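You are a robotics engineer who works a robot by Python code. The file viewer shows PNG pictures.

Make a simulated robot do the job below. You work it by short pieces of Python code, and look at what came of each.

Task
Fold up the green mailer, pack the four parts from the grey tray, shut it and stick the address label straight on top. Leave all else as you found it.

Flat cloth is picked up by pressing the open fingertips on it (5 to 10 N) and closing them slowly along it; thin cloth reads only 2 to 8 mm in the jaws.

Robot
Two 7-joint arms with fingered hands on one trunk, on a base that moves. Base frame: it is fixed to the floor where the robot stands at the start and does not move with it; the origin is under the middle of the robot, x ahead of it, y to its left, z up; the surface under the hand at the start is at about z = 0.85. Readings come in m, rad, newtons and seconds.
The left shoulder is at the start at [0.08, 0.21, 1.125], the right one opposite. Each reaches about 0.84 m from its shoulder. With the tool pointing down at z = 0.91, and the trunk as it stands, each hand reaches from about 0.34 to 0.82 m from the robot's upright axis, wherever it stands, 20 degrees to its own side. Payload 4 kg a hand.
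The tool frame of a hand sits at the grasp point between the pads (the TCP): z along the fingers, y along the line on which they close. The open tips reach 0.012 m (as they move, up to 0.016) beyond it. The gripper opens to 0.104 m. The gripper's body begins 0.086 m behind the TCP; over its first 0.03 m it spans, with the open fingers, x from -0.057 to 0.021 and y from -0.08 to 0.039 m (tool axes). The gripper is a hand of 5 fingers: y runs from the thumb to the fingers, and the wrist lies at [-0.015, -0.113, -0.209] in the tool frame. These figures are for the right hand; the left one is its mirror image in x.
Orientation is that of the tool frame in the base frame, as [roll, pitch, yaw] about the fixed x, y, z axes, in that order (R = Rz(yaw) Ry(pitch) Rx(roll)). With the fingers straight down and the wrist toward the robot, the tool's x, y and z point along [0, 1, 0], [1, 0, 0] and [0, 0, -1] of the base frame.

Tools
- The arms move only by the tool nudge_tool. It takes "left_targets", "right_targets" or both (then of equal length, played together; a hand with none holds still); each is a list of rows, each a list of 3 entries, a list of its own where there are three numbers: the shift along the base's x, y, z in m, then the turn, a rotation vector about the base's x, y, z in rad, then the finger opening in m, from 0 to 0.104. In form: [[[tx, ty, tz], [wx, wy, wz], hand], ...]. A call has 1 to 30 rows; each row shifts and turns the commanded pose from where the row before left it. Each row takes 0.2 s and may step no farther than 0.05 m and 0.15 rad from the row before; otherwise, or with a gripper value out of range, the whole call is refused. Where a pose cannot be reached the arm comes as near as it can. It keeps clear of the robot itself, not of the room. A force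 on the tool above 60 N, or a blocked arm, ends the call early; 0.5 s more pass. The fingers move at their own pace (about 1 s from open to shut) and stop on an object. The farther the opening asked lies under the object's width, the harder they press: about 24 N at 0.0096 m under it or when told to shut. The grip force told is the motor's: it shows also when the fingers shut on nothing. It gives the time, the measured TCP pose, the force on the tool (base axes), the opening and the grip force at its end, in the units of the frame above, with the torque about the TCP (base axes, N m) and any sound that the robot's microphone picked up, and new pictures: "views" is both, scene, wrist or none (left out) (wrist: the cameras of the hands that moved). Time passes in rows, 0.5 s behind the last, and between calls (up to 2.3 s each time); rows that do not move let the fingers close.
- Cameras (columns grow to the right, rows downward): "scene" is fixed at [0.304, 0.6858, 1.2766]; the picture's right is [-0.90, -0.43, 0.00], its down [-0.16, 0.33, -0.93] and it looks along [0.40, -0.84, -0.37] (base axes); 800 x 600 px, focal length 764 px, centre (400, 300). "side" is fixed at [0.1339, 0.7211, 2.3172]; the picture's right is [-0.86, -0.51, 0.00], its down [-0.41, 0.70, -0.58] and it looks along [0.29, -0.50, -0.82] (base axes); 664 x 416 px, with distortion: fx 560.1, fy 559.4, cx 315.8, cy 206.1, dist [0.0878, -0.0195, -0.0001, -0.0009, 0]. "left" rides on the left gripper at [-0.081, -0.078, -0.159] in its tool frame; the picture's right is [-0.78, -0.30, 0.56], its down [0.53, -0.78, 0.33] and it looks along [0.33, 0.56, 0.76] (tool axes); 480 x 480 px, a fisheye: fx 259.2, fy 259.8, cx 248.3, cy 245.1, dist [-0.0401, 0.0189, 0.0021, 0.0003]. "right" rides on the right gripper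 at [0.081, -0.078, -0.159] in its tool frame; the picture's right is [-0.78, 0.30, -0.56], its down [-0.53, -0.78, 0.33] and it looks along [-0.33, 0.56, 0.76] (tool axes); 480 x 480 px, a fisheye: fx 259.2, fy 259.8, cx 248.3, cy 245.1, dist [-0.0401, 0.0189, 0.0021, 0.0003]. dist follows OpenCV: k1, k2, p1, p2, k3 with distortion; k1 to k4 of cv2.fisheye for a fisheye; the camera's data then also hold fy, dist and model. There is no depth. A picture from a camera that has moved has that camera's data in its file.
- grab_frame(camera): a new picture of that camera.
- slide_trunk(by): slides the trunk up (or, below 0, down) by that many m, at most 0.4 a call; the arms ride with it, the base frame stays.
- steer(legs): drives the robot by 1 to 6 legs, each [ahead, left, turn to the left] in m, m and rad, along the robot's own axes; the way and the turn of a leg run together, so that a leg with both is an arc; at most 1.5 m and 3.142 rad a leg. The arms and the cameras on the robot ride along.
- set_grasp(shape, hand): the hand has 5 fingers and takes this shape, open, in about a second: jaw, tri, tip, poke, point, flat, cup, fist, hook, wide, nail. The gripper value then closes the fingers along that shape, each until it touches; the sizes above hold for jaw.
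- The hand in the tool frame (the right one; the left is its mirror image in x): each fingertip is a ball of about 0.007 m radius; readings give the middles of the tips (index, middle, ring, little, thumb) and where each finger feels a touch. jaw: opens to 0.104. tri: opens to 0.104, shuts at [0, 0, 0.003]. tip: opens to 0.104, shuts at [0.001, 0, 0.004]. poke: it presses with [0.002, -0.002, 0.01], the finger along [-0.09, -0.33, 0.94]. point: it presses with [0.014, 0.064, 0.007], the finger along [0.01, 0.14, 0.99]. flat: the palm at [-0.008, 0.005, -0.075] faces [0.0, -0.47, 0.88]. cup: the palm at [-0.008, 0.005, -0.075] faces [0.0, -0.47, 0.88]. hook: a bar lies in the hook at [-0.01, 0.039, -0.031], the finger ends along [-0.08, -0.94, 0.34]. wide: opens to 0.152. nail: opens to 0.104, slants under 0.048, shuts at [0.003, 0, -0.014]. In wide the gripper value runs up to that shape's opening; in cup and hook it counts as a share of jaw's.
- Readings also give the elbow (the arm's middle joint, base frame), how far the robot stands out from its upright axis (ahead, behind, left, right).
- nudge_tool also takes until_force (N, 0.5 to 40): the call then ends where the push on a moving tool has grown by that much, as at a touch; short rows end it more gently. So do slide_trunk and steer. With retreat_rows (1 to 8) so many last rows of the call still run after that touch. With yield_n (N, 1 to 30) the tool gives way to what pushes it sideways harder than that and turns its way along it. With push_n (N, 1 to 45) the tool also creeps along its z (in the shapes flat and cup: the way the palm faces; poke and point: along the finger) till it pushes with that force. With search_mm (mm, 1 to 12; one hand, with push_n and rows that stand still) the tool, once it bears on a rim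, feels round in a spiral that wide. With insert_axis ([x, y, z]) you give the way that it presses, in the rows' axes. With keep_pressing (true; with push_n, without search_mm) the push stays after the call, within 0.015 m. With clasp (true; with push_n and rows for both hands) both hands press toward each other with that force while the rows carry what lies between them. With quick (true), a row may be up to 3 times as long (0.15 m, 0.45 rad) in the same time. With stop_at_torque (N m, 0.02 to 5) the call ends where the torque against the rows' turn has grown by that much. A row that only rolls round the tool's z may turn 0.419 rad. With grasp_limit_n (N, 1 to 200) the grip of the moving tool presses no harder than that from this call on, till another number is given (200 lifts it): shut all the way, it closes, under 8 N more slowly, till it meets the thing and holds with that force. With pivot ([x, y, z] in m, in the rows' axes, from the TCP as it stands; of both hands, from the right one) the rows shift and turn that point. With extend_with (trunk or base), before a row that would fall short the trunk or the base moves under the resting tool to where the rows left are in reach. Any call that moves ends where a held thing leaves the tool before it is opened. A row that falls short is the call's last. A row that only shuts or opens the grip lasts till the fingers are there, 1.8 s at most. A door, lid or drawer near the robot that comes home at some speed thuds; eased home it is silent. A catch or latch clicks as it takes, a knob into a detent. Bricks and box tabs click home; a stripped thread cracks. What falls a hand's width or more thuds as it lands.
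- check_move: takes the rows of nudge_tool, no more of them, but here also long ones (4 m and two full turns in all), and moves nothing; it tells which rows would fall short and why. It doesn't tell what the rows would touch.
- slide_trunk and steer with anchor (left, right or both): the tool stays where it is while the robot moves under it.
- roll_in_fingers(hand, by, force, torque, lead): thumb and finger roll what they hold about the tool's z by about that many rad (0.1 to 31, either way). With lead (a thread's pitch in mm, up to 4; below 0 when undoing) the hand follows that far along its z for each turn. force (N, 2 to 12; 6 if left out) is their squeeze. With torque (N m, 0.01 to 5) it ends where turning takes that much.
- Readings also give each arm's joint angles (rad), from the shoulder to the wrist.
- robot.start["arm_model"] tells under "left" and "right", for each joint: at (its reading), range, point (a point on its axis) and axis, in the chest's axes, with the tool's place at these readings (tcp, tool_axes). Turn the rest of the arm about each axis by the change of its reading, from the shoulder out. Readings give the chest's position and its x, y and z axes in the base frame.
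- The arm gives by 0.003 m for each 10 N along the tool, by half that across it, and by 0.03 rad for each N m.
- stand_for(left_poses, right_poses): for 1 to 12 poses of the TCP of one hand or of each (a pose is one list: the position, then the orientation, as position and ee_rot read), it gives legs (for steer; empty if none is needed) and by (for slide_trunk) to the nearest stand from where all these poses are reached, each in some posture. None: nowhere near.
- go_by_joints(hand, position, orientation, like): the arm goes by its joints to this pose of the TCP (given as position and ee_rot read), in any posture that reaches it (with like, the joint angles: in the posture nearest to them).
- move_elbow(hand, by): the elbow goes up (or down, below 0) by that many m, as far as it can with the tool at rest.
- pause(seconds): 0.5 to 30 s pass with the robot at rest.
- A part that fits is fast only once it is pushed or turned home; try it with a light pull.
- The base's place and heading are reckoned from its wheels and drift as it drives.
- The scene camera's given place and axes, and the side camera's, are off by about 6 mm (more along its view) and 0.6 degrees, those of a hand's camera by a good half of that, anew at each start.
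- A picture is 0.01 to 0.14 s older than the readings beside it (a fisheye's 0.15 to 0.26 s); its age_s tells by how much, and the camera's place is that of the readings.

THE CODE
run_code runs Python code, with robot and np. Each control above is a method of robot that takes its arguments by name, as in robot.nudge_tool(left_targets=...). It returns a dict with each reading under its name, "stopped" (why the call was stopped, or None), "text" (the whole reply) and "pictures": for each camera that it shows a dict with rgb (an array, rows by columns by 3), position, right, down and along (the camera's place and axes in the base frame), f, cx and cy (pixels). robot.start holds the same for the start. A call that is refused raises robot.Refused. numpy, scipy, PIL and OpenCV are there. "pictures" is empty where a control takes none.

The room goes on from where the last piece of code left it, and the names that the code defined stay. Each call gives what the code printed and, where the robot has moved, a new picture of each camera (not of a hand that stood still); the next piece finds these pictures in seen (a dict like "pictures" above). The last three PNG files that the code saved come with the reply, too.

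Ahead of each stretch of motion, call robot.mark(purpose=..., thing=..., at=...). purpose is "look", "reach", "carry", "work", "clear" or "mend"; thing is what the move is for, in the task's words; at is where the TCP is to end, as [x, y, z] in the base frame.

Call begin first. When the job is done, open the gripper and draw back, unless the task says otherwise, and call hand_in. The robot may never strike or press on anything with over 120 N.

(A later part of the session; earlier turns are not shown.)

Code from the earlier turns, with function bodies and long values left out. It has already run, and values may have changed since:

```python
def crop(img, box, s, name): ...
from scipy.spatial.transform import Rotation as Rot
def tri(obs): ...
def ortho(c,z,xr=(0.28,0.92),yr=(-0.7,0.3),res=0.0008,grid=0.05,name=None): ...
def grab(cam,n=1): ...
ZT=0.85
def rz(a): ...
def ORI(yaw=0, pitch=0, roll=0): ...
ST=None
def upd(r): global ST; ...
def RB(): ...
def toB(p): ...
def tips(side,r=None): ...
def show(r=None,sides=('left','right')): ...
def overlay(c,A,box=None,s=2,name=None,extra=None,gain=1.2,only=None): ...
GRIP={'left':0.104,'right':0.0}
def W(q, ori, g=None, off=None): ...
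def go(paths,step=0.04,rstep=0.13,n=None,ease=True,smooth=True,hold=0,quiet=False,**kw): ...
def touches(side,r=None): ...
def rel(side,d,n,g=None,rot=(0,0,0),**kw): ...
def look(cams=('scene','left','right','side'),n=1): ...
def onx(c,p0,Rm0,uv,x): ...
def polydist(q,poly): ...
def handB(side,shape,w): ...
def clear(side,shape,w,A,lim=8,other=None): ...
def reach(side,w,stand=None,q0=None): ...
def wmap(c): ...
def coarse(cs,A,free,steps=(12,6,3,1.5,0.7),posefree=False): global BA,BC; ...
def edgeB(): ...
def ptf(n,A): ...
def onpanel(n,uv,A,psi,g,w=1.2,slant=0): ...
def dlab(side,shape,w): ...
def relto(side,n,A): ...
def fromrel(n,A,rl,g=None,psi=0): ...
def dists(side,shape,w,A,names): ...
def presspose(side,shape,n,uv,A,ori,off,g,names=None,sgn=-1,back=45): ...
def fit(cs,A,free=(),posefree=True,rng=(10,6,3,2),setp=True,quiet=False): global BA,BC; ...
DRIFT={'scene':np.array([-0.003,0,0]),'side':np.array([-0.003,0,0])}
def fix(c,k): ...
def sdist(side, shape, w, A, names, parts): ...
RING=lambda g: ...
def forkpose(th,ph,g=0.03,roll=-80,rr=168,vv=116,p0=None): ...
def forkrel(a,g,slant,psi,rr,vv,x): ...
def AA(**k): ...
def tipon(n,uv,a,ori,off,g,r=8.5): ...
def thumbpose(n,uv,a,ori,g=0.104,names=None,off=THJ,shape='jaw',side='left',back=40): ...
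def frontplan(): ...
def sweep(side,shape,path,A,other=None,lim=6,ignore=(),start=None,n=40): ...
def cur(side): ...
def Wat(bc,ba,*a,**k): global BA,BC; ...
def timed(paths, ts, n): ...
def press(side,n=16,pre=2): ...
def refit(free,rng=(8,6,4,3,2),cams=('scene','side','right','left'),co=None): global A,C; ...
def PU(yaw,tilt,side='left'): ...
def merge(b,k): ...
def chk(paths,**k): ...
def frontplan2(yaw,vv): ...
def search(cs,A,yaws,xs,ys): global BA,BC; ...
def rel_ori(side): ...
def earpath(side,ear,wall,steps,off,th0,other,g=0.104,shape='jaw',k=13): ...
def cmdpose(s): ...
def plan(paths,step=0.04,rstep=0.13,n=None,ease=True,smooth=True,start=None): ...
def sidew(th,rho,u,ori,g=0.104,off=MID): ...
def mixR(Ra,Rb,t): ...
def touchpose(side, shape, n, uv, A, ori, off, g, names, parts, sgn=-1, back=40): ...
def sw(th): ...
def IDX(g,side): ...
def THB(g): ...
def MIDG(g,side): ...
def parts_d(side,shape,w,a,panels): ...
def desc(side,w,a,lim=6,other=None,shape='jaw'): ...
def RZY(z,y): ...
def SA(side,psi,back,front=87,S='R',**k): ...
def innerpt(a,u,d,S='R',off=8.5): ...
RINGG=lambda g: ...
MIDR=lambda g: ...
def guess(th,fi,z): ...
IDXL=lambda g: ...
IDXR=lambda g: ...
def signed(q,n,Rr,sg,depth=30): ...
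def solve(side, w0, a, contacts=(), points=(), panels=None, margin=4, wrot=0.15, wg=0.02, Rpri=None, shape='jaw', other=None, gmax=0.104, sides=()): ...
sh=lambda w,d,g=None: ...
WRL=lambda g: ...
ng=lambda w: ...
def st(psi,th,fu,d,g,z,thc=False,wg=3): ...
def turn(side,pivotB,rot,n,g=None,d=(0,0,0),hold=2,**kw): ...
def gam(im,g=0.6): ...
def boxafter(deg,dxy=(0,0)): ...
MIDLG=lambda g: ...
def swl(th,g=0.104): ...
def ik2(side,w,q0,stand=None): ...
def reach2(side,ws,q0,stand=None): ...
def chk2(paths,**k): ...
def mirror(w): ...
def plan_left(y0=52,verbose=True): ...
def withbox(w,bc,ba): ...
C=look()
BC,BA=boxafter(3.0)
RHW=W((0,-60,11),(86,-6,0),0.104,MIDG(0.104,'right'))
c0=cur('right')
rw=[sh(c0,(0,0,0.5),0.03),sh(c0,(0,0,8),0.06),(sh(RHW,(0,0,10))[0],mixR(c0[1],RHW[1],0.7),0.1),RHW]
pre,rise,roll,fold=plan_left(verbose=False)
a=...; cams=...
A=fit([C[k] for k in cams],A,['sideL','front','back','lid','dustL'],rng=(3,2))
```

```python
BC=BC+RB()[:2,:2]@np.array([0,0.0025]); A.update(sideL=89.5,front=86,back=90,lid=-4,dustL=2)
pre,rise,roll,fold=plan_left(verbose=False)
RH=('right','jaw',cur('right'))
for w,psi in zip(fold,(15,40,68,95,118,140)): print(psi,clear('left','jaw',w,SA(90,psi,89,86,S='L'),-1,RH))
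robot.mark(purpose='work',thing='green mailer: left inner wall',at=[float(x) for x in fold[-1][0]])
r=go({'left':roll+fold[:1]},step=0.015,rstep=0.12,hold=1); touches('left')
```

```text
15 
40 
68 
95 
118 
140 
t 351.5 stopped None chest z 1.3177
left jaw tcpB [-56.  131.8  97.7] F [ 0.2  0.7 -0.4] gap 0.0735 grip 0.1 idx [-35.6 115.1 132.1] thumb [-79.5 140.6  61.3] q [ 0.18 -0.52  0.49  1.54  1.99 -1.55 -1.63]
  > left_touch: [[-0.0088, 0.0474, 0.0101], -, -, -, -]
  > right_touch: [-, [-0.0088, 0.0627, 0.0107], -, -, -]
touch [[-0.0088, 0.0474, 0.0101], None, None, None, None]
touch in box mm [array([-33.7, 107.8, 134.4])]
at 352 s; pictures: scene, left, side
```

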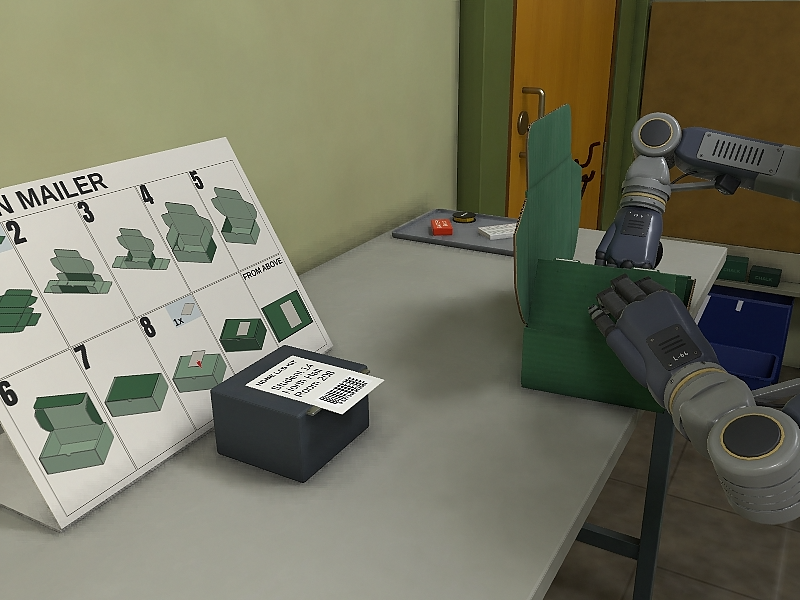

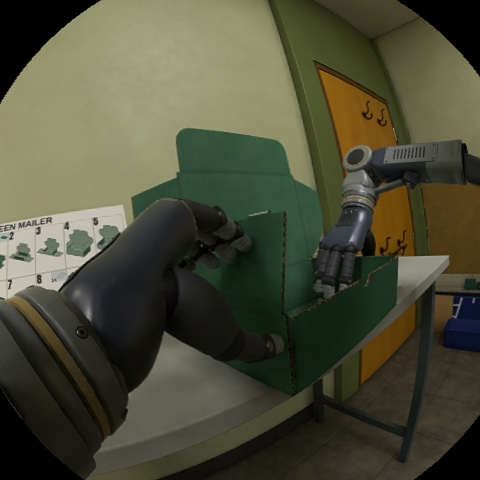

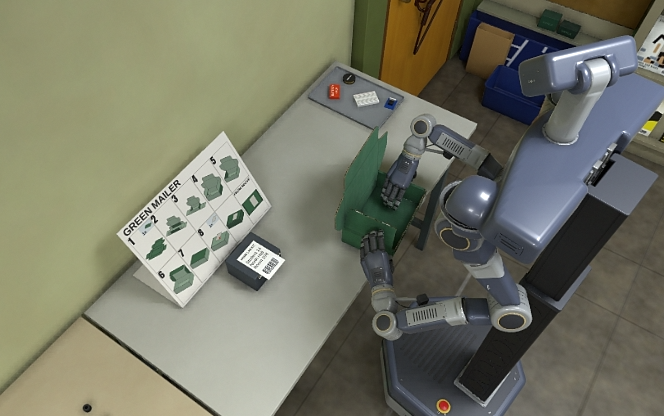

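```python
r=go({'left':fold[1:]},step=0.012,rstep=0.08,hold=1); touches('left')
A.update(sideL=90,spineL=70,innerL=70)
refit(['front','back','lid'],rng=(4,3,2))
overlay(C['right'],A,s=2,name='right.png')
```

```text
t 355.6 stopped None chest z 1.3175
left jaw tcpB [-22.  103.6  42.2] F [-1.4 -0.7  0.4] gap 0.0429 grip 4.2 idx [-21.1  75.8  41.5] thumb [-30.1 131.1  35.3] q [-0.14 -0.33  0.38  1.96  0.87 -1.4  -1.35]
  > left_touch: [[-0.0051, 0.0216, 0.0074], [0.0142, 0.0269, 0.01], -, -, [-0.0026, -0.0232, 0.0035]]
  > right_touch: [-, [-0.0092, 0.0615, 0.0114], -, -, -]
touch [[-0.0051, 0.0216, 0.0074], [0.0142, 0.0269, 0.01], None, None, [-0.0026, -0.0232, 0.0035]]
touch in box mm [array([-21.3,  80.7,  37.6]), array([-1.1, 80. , 36.7]), array([-29.6, 124.9,  35.4])]
fit n 712 med 0.64 centre [ 0.4449 -0.2118] yaw 2.4 {'front': 86.7, 'back': 93.0, 'lid': -7.1}
at 356 s; pictures: scene, left, side, right.png
```

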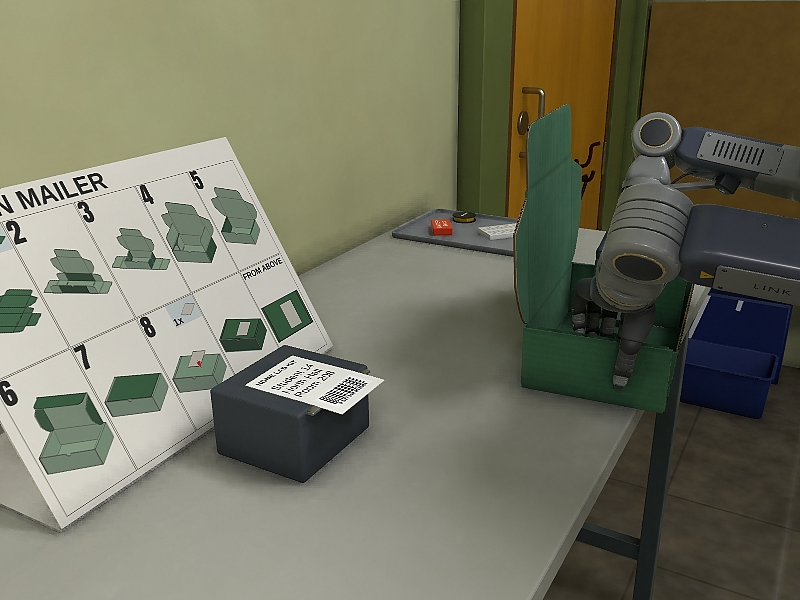

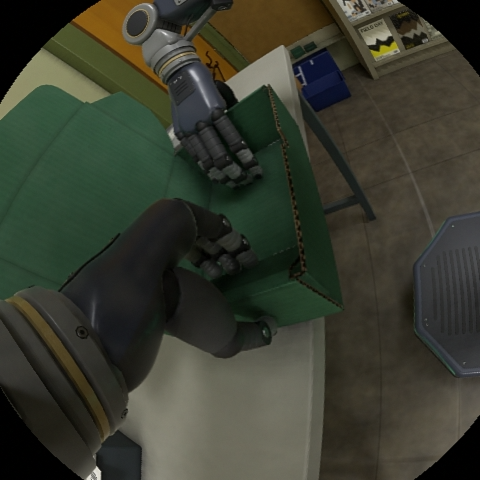

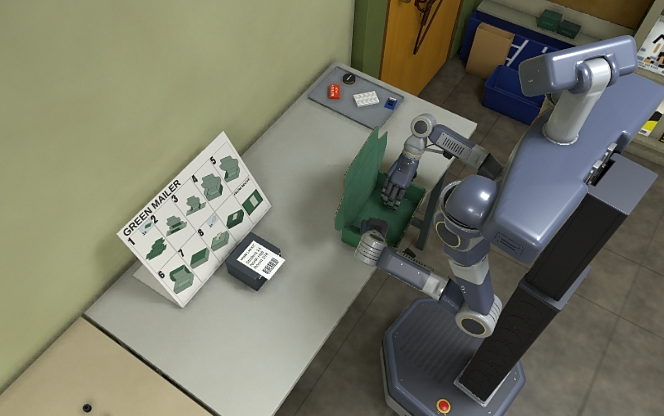

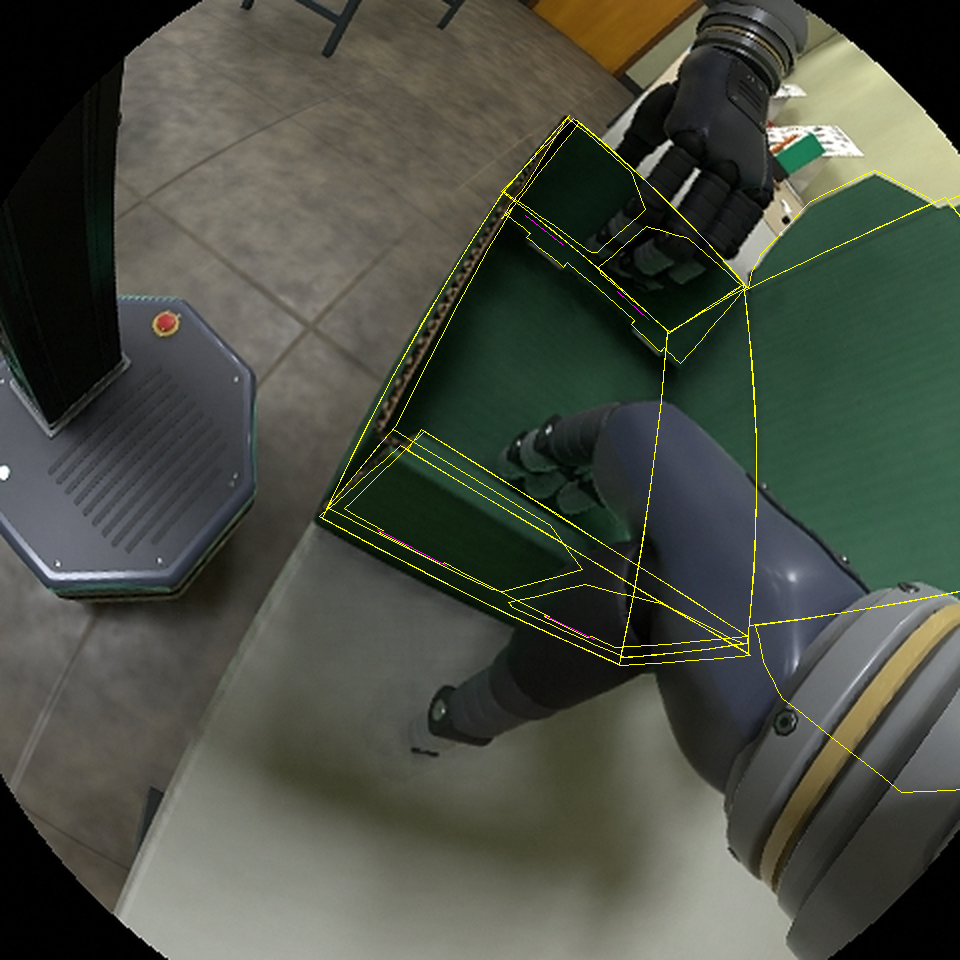

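```python
th=toB(tips('left'))[4]*1e3; print(th,GRIP)
w1=W((-20,th[1]-0.5,34),RZY((0.06,0.03,-1),(0.16,-0.99,-0.03)),0.028,THB(0.028))
w2=W((-14,th[1]-1,34),RZY((0.05,-0.19,-0.98),(0.07,-0.98,0.19)),0.0,THB(0.009))
robot.mark(purpose='work',thing='green mailer: left inner wall tabs',at=[float(x) for x in w2[0]])
r=go({'left':[w1,w2]},n=11,ease=False,hold=3,grasp_limit_n=22); touches('left')
```

```text
[-29.9044 130.0646  35.3401] {'left': 0.04467731143747761, 'right': 0.104}
t 359.0 stopped None chest z 1.3192
left jaw tcpB [-14.6 116.8  37.1] F [-1.6  1.3  0.3] gap 0.0105 grip 21.8 idx [-18.7 108.7  35.9] thumb [-16.8 125.9  32.8] q [-0.12 -0.19  0.5   1.82  0.93 -1.63 -1.56]
  > left_mean force: [-1.94, 1.18, -0.09]
  > left_touch: [[-0.0048, 0.0041, 0.0024], [0.012, 0.0059, 0.0014], -, [0.0432, 0.0125, -0.0129], [-0.002, -0.0046, 0.0026]]
  > right_mean force: [2.34, -0.99, 18.09]
  > right_touch: [-, [-0.0081, 0.0604, 0.0113], -, -, -]
touch [[-0.0048, 0.0041, 0.0024], [0.012, 0.0059, 0.0014], None, [0.0432, 0.0125, -0.0129], [-0.002, -0.0046, 0.0026]]
touch in box mm [array([-19. , 112. ,  35.4]), array([ -2.2, 111.7,  37.2]), array([ 28.7, 110.4,  53.5]), array([-16.8, 120.7,  33.6])]
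at 359 s; pictures: scene, left, side
```

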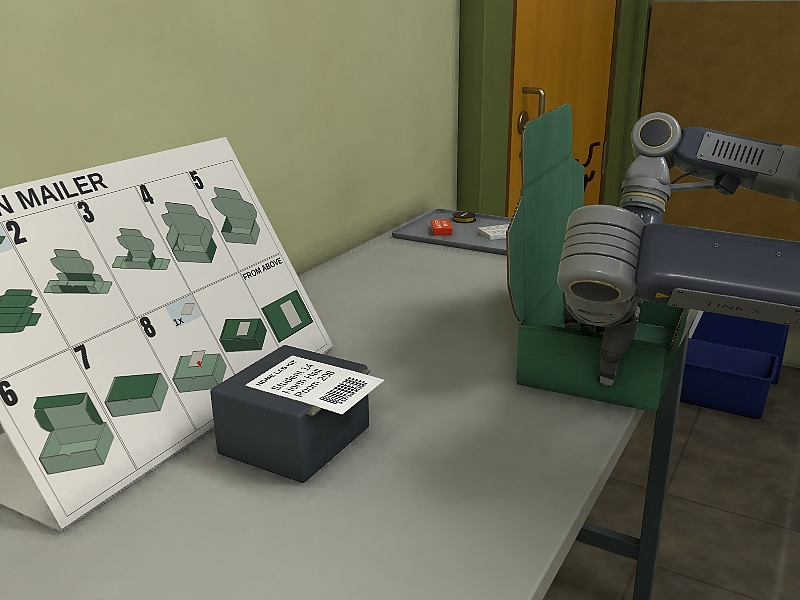

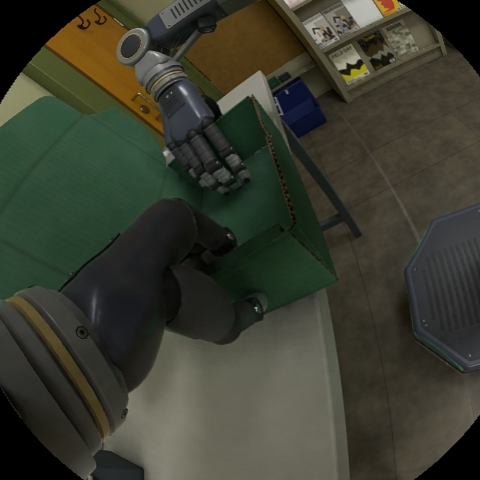

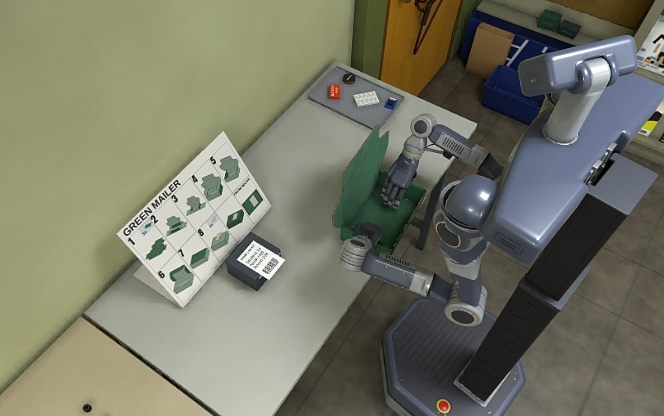

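```python
r=turn('left',(-17,120.7,33.6),(11,0,0),5,g=0.0,d=(0.5,0,-4),hold=0,grasp_limit_n=8)
if 'click' not in r['text']:
    r=rel('left',(0,0,-15),7,until_force=20)
```

```text
t 360.5 stopped None chest z 1.3185
left jaw tcpB [-13.  114.8  36.4] F [-2.   1.6  3.5] gap 0.0104 grip 7.4 idx [-18.2 106.4  33.4] thumb [-13.  126.7  34.6] q [-0.19 -0.18  0.43  1.9   0.72 -1.59 -1.42]
  > left_touch: [[-0.0047, 0.0034, 0.0035], [0.0108, 0.0049, 0.0036], -, -, [-0.0006, -0.0064, 0.0026]]
  > right_touch: [-, [-0.0077, 0.062, 0.0112], -, -, -]
  > heard: click, click
touch [[-0.0047, 0.0034, 0.0035], [0.0108, 0.0049, 0.0036], None, None, [-0.0006, -0.0064, 0.0026]]
touch in box mm [array([-17.3, 111.1,  32.7]), array([ -1.7, 110.7,  33.4]), array([-13.9, 121.2,  33.7])]
at 360 s; pictures: scene, left, side
```

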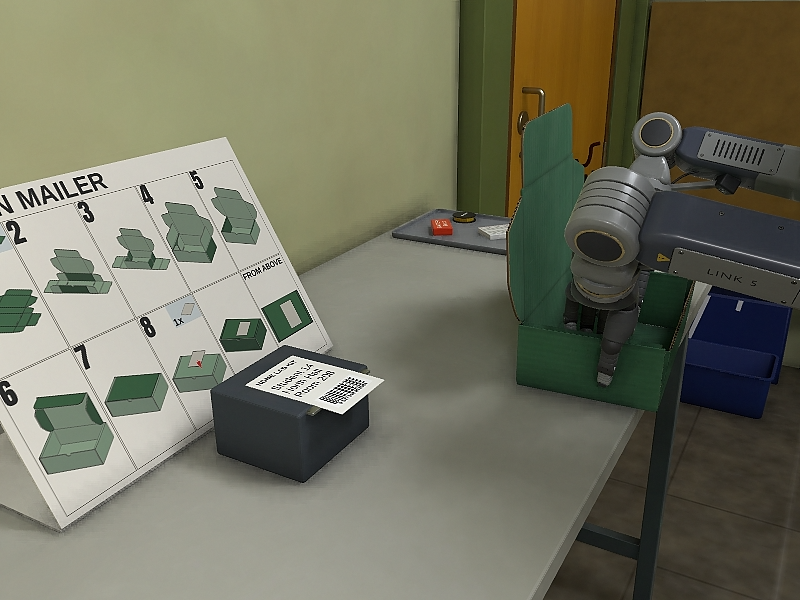

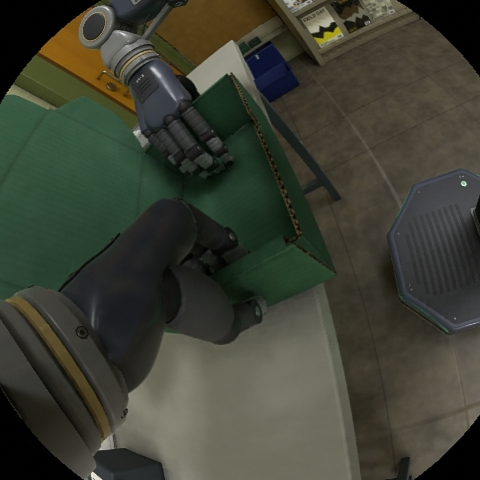

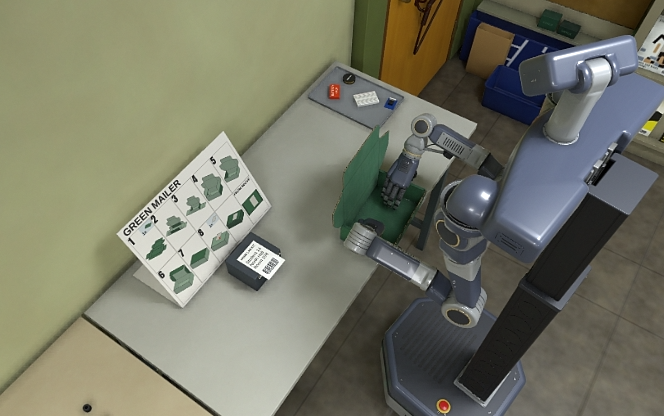

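```python
A.update(sideL=90,spineL=90,innerL=90,earFL=90,earBL=90)
cs_=grab('scene',n=8); cd_=grab('side',n=8)
crop(cs_['rgb'],(385,195,545,260),6,'s.png'); crop(cd_['rgb'],(300,55,415,135),8,'d.png')
```

```text
at 360 s; pictures: s.png, d.png
```

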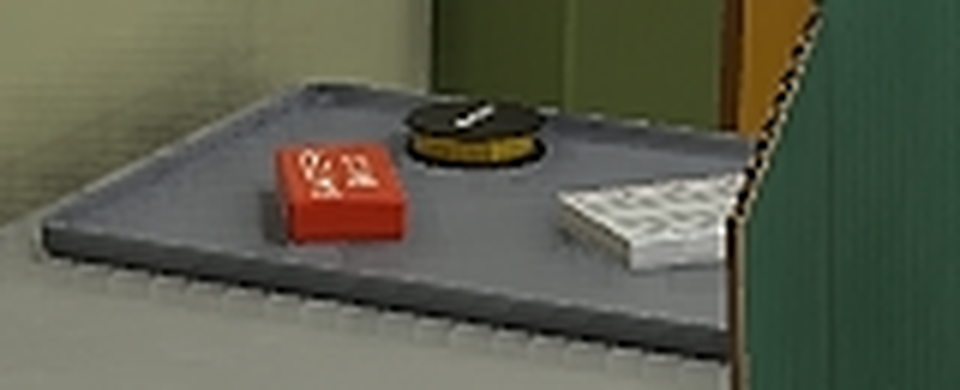

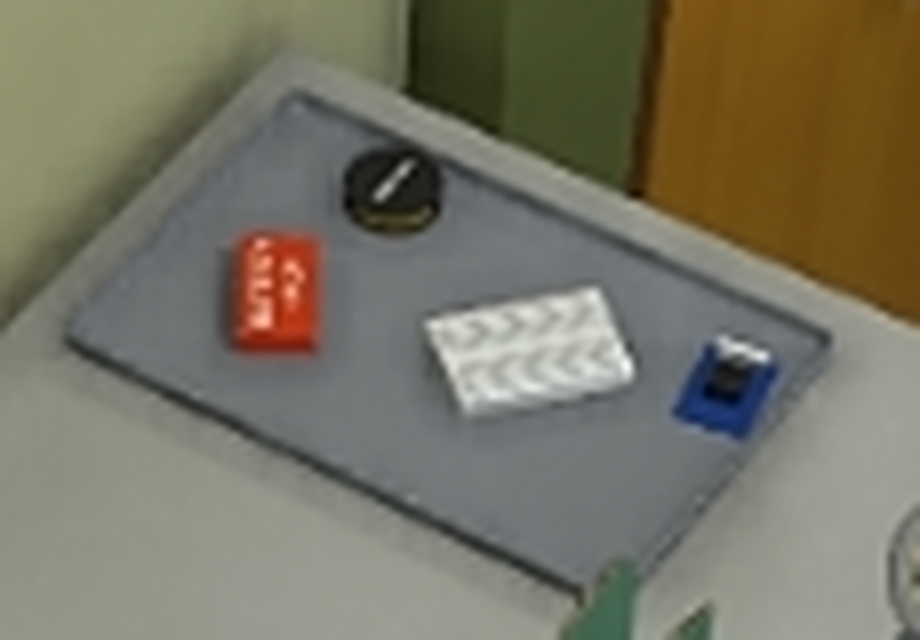

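```python
cS=fix(cs_,'scene'); cD=fix(cd_,'side')
ortho(cD,ZT+0.015,xr=(0.58,1.0),yr=(-0.84,-0.5),res=0.0005,grid=0.05,name='o.png')
S=lambda x,y:(cS,385+x/6-0.5,195+y/6-0.5); D=lambda x,y:(cD,300+x/8-0.5,55+y/8-0.5)
for n,o in dict(red_fl=[S(290,208),D(232,338)],red_fr=[S(405,203),D(318,340)],red_bl=[S(277,147),D(240,235)],red_br=[S(385,144),D(320,236)],spool=[S(475,118),D(393,180)],bb_l=[S(557,194),D(424,323)],bb_f=[S(630,238),D(463,408)],tray_l=[S(42,228),D(66,335)],tray_b=[S(315,85),D(292,92)]).items():
    X,e=tri(o); print(n,np.round(X,3),e)
```

```text
red_fl [ 0.852 -0.595  0.866] [array([-0.5, -0.2]), array([0.3, 0.1])]
red_fr [ 0.818 -0.613  0.866] [array([ 0.2, -0. ]), array([-0.1,  0. ])]
red_bl [ 0.881 -0.654  0.867] [array([-0.3, -0.1]), array([0.2, 0.1])]
red_br [ 0.849 -0.672  0.867] [array([ 0. , -0.1]), array([0., 0.])]
spool [ 0.839 -0.725  0.864] [array([-0.3, -0.1]), array([0.2, 0.1])]
bb_l [ 0.782 -0.649  0.864] [array([-0.3, -0.1]), array([0.2, 0.1])]
bb_f [ 0.742 -0.609  0.865] [array([ 0.4, -0. ]), array([-0.1, -0. ])]
tray_l [ 0.923 -0.565  0.859] [array([ 0. , -0.1]), array([0., 0.])]
tray_b [ 0.912 -0.759  0.86 ] [array([-0.2, -0.1]), array([0.2, 0.1])]
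at 360 s; pictures: o.png
```

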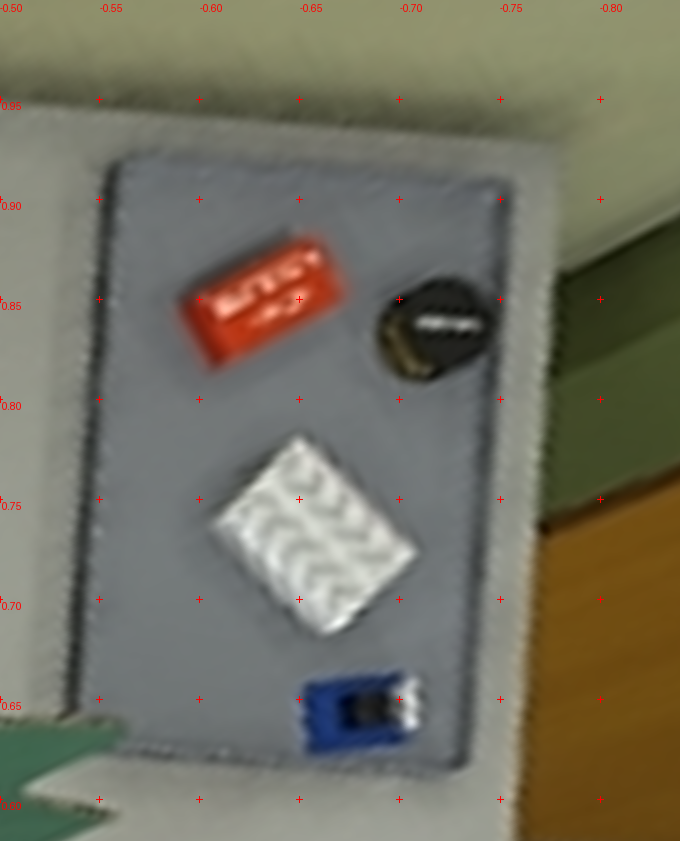

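```python
refit(['front','back','lid'],rng=(5,3,2))
def WB(p,yaw,pitch=0,roll=0,g=None,off=None):
    Rm=ORI(yaw,pitch,roll); p=np.array(p,float)
    return (p-(Rm@np.array(off) if off is not None else 0),Rm,g)
NB=(0.19,-0.33,-0.08); OB=ST['robot x, y, heading']
def before(w):
    Rn=rz(np.degrees(NB[2])); Ro=rz(np.degrees(OB[2])); R_=Ro@Rn.T
    return (np.array([OB[0],OB[1],0])+R_@(w[0]-np.array([NB[0],NB[1],0])),R_@w[1],w[2])
RPRE=WB((0.61,-0.64,0.99),-5,8,0,0.07); LPARK=WB((0.50,-0.05,1.03),-55,8,0,0.06)
cr=cur('right'); cl=cur('left')
rpath=[sh(cr,(0,0,40)),sh(cr,(-5,-15,92)),before(RPRE)]
BCt,BAt=np.array([0.59,-0.295]),np.radians(-5.5)
LS=withbox(sh(cl,(0,0,0.5)),BCt,BAt)
sweep('right','jaw',rpath,A,lim=10)
print(np.round(before(RPRE)[0],3),np.round(before(LPARK)[0],3),np.round(LS[0],3))
lout=[(LS[0],LS[1],0.04),(LS[0]+np.array([0,0,0.045]),LS[1],0.05),(LS[0]+np.array([-0.02,0.02,0.085]),LS[1],0.06),before(LPARK)]
print(chk2({'right':rpath})); print(chk2({'left':[LS]+lout}))
print(robot.stand_for(right_poses=[[0.85,-0.633,0.868,*Rot.from_matrix(ORI(27,5,0)).as_euler('xyz')],[0.839,-0.722,0.868,*Rot.from_matrix(ORI(0,5,0)).as_euler('xyz')]])['text'][:300])
for w in (WB((0.85,-0.633,0.866),27,0),WB((0.839,-0.722,0.866),0,0),WB((0.733,-0.657,0.866),-45,0),WB((0.643,-0.682,0.866),90,0),WB((0.6,-0.24,0.87),10,0)):
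    for cz in (1.32,1.24):
        q,e,el=ik2('right',w,[0.1,-0.1,0,1.5,0.2,-1,0],stand=(NB[0],NB[1],cz,NB[2])); print(cz,round(e,3),np.round(q,1),end=' | ')
    print()
```

```text
fit n 645 med 0.61 centre [ 0.4469 -0.2125] yaw 0.6 {'front': 87.0, 'back': 92.8, 'lid': -7.1}
sweep right [('floor:mid1', (6.0, 0.03)), ('floor:idx1', (7.0, 0.03)), ('table:mid1', (9.0, 0.03)), ('table:idx1', (9.0, 0.03))]
[ 0.45  -0.555  0.99 ] [0.419 0.044 1.03 ] [ 0.582 -0.179  0.887]
(19, 1, 'every row is in reach')
(16, 1, 'every row is in reach')
legs: [[0.3, 0.0, 0.0]]
by: 0.0
1.32 0.0 [ 0.2  0.9  0.   0.4  0.5 -0.9 -1. ] | 1.24 0.0 [ 0.2  0.9 -0.   0.7  0.5 -1.1 -0.9] | 
1.32 0.0 [ 0.3  0.9  0.1  0.5  0.3 -0.8 -0.6] | 1.24 0.0 [ 0.3  0.9  0.1  0.8  0.2 -1.1 -0.5] | 
1.32 0.0 [ 0.   0.4  0.   1.2 -0.4 -1.1  0.8] | 1.24 0.0 [-0.   0.5  0.1  1.4 -0.4 -1.4  0.6] | 
1.32 0.0 [ 0.8  0.8 -0.7  0.8  1.1 -1.7 -1.9] | 1.24 0.0 [ 1.   1.  -1.1  1.   1.5 -1.7 -1.7] | 
1.32 0.0 [-0.5  0.3 -0.6  1.4 -0.3 -1.2  0.9] | 1.24 0.0 [-0.5  0.4 -0.5  1.6 -0.3 -1.5  0.8] |
at 360 s; pictures: scene, side
```

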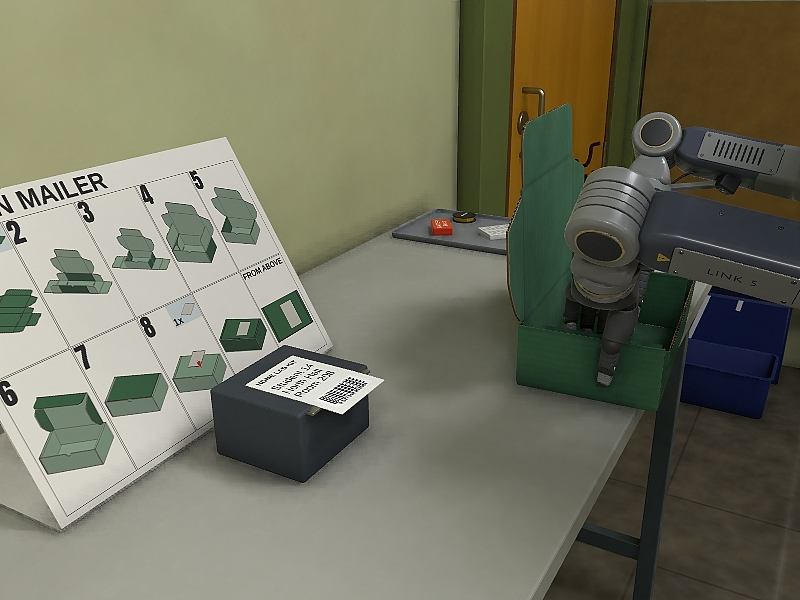

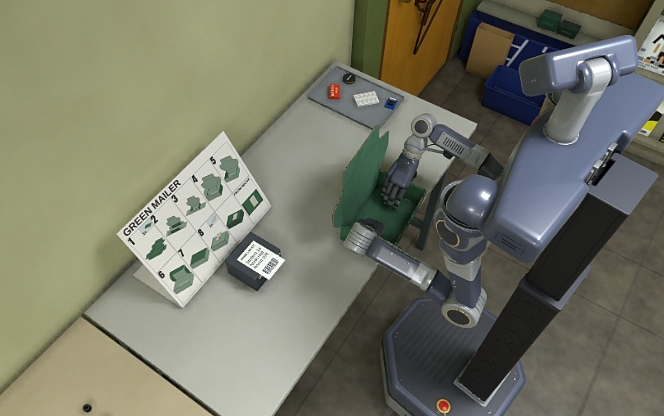

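```python
NB=(0.215,-0.33,-0.08); BCt=np.array([0.60,-0.295])
LS=withbox(sh(cl,(0,0,0.5)),BCt,BAt)
rpath=[sh(cr,(0,0,40)),sh(cr,(-5,-15,92)),before(RPRE)]
robot.mark(purpose='clear',thing='green mailer',at=[float(x) for x in rpath[1][0]])
r=go({'right':rpath[:2],'left':[sh(cl,(0,0,0.5))]},step=0.03,quiet=True,grasp_limit_n=22)
robot.mark(purpose='carry',thing='green mailer away from the table edge',at=[float(x) for x in LS[0]])
r=go({'right':rpath[2:],'left':[LS]},step=0.03)
if not r['stopped']:
    lout=[(LS[0],LS[1],0.035),(LS[0]+np.array([0,0,0.04]),LS[1],0.05),(LS[0]+np.array([-0.02,0.02,0.08]),LS[1],0.06),before(LPARK)]
    robot.mark(purpose='clear',thing='green mailer',at=[float(x) for x in lout[-1][0]])
    r=go({'left':lout},step=0.04)
    BC,BA=BCt.copy(),BAt
    C=look(); cs=[C[k] for k in ('scene','side','right','left')]
    A=coarse(cs,A,[],steps=(6,3,1.5),posefree=True)
    A=fit(cs,A,['front','back','lid'],rng=(6,4,3,2))
    overlay(C['left'],A,s=2,name='left.png')
```

```text
t 366.0 stopped None chest z 1.3201
right jaw tcpB [ -23.7 -337.2  139.7] F [0.1 0.2 0. ] gap 0.0719 grip 0.1 idx [  19.5 -341.7  140.8] thumb [ -64.6 -327.   130.7] q [-0.02 -0.08  0.39  2.14  0.28 -1.32 -0.31]
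left jaw tcpB [144.8  34.   36.6] F [ 0.5  0.3 -0.2] gap 0.0061 grip 20.8 idx [140.7  26.4  32.7] thumb [144.4  44.6  34.4] q [-0.2   0.45  0.4   1.27  0.48 -1.61 -1.5 ]
  > left_touch: [[-0.0055, 0.0028, 0.0041], [0.0111, 0.0052, 0.0034], [0.0279, 0.005, -0.0011], -, [0.0003, -0.0046, 0.002]]
t 372.2 stopped None chest z 1.3196
left jaw tcpB [-30.8 236.9 179.5] F [-0.2  0.6  0.4] gap 0.0578 grip 0.0 idx [-21.6 200.9 180.9] thumb [-46.5 270.7 172.3] q [ 1.87  1.79 -2.17  2.15  2.45 -0.52 -1.48]
  > left hand out of reach, approached as far as the arm can: row 10 (row 10: the arm would meet the robot's body; short by 0.012 m and 0.017 rad)
coarse [ 0.603  -0.2695] -1.2 {}
fit n 975 med 0.52 centre [ 0.6026 -0.2707] yaw -1.26 {'front': 87.4, 'back': 92.0, 'lid': -6.5}
at 372 s; pictures: scene, right, left, side, left.png
```

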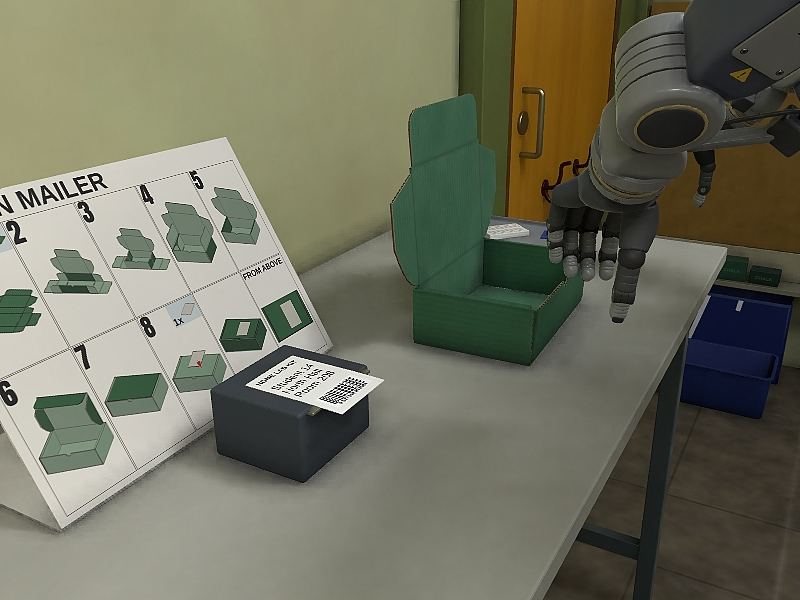

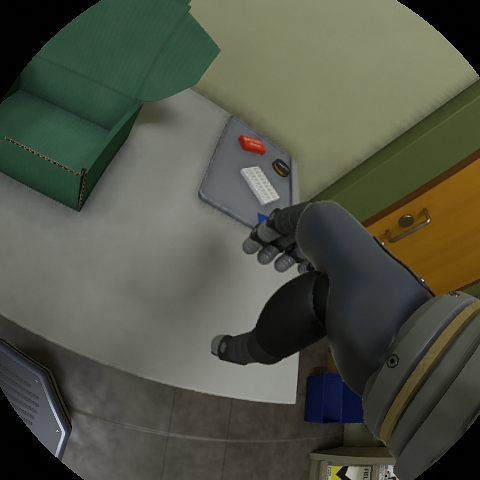

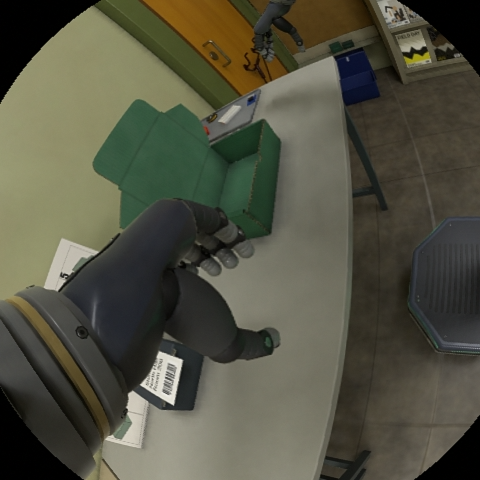

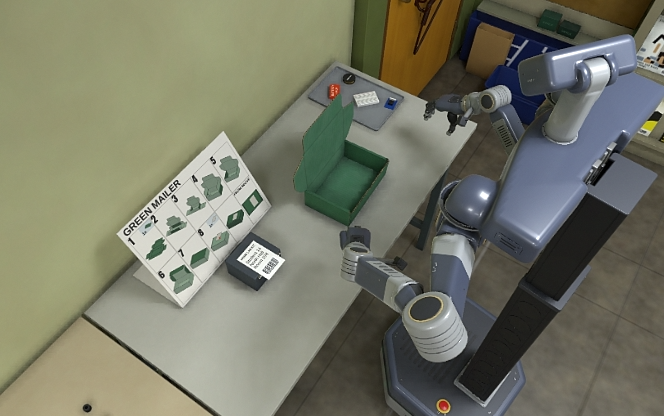

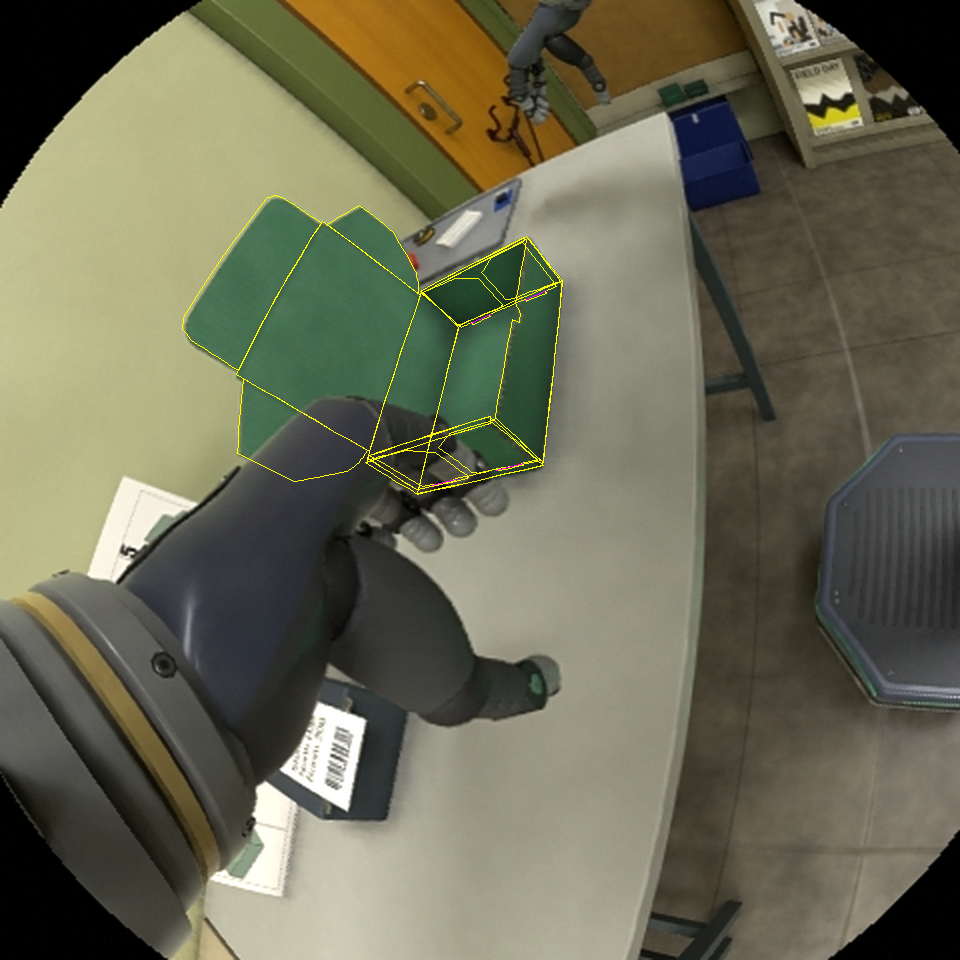

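```python
def fitpose(cams):
    global BC,BA
    b=(BC.copy(),BA); fit([C[k] for k in cams],A,[],rng=(5,3,2)); o=np.r_[BC,BA]; BC,BA=b; return o
base_h=fitpose(('right','left')); base_f=fitpose(('scene','side')); C_before=C
print(ST['left_elbow'],ST['stands out'])
NB=(0.215,-0.32,-0.08); OB=ST['robot x, y, heading']; dth=NB[2]-OB[2]
d=rz(-np.degrees(OB[2]+dth/2))[:2,:2]@(np.array(NB[:2])-OB[:2])
robot.mark(purpose='reach',thing='the parts in the grey tray',at=[float(x) for x in RPRE[0]])
r=upd(robot.steer(legs=[[float(d[0]),float(d[1]),float(dth)]])); show(); print(ST['robot x, y, heading'])
C=look(n=3)
new_h=fitpose(('right','left')); new_f=fitpose(('scene','side'))
print(np.round(new_h-base_h,4),np.round(new_f-base_f,4))
overlay(C['right'],A,s=2,name='right.png')
```

```text
fit n 373 med 0.52 centre [ 0.603  -0.2721] yaw -1.22 {}
fit n 582 med 0.45 centre [ 0.6022 -0.2684] yaw -1.36 {}
[0.1505, 0.2845, 1.3952] [0.485, 0.27, 0.542, 0.338]
t 374.3 stopped None chest z 1.3198
left jaw tcpB [-86.3 207.7 178.3] F [ 0.1 -0.2  0.4] gap 0.0578 grip 0.0 idx [-71.2 173.8 179.8] thumb [-107.5  238.3  171.1] q [ 1.86  1.79 -2.17  2.14  2.45 -0.52 -1.48]
right jaw tcpB [  15.5 -355.8  138.5] F [ 0.4 -0.9 -0.2] gap 0.0719 grip 0.2 idx [  58.8 -353.1  139.6] thumb [ -26.5 -352.6  129.5] q [-0.04 -0.08  0.41  2.14  0.28 -1.32 -0.31]
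[0.2153, -0.318, -0.076]
fit n 266 med 0.43 centre [ 0.6064 -0.2679] yaw -1.21 {}
fit n 532 med 0.51 centre [ 0.6019 -0.2684] yaw -1.28 {}
[0.0034 0.0042 0.0001] [-0.0003 -0.      0.0014]
at 374 s; pictures: scene, right, left, side, right.png
```

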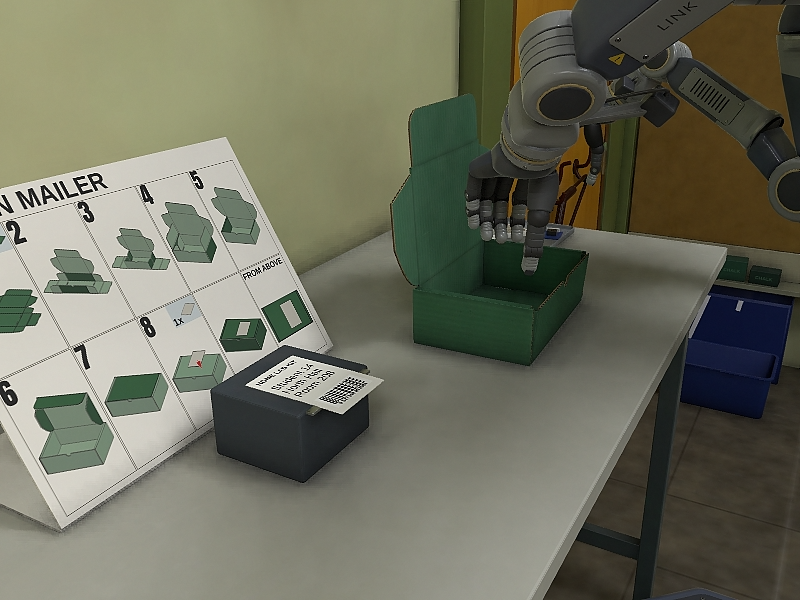

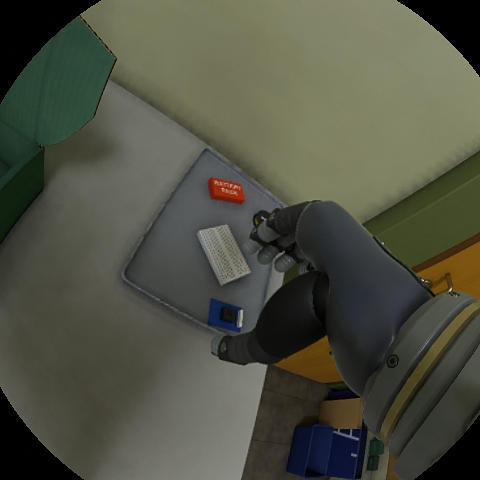

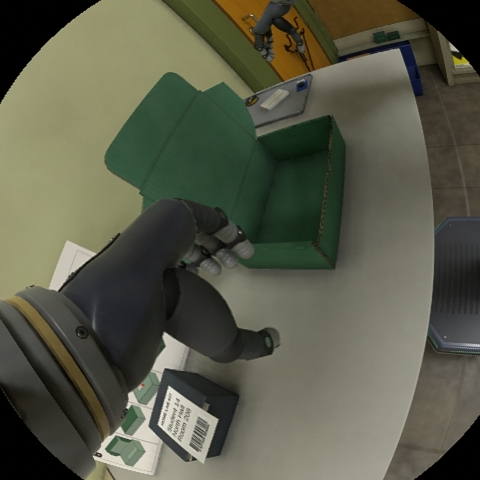

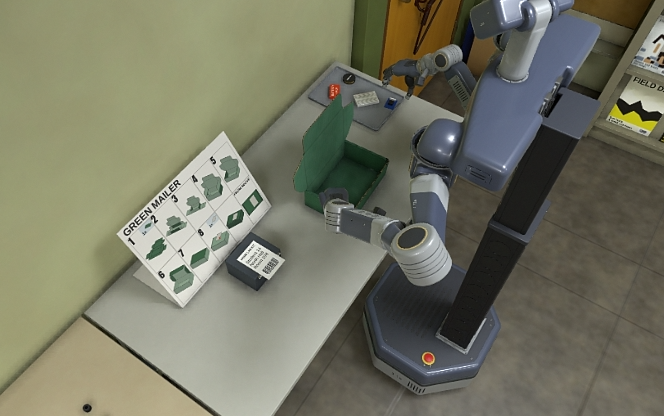

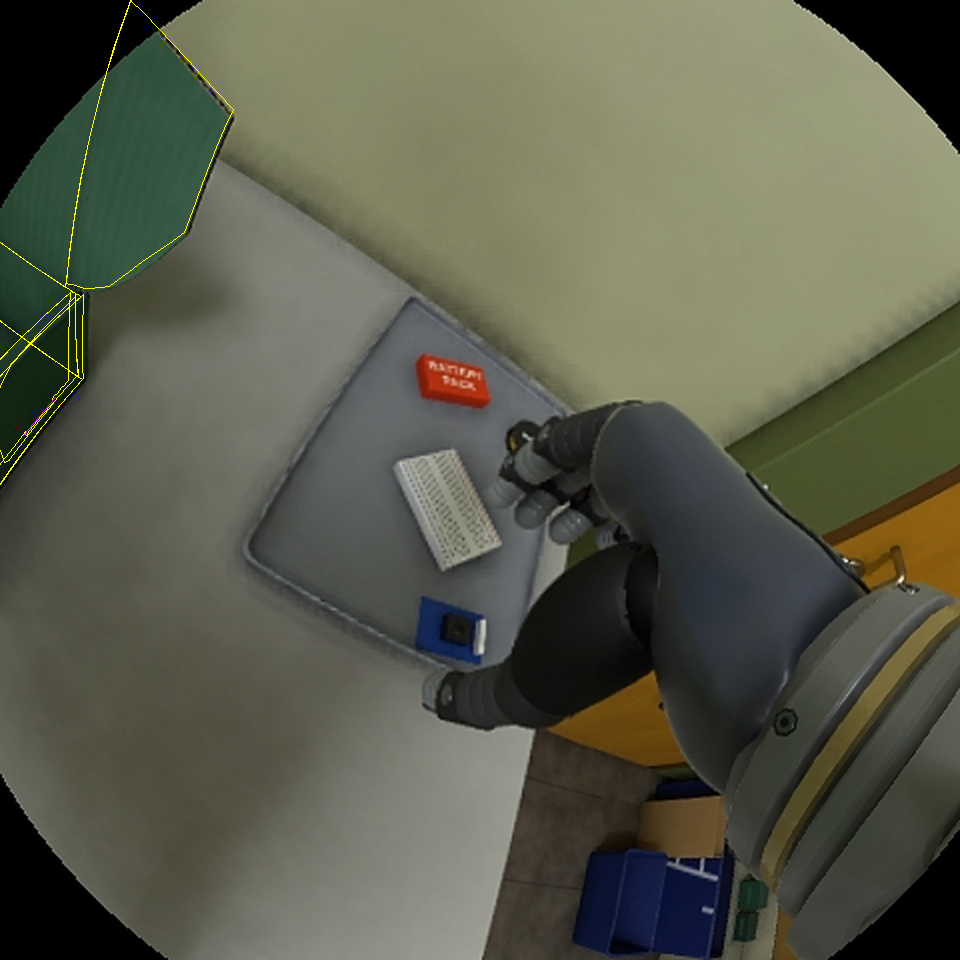

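```python
for k in DRIFT: DRIFT[k]=DRIFT[k]+np.array([0.004,0.0005,0])
BC,BA=np.array([0.6062,-0.268]),np.radians(-1.25)
cR=fix(grab('right',n=10),'right'); cR0=dict(C_before['right']); cR0['position']=cR0['position']+np.array([0.0034,0.003,0])
crop(cR['rgb'],(190,160,290,345),5,'a.png'); crop(cR0['rgb'],(225,120,305,235),8,'b.png')
ortho(cR,ZT+0.004,xr=(0.59,0.92),yr=(-0.79,-0.55),res=0.00035,grid=0.02,name='o.png')
```

```text
at 374 s; pictures: a.png, b.png, o.png
```

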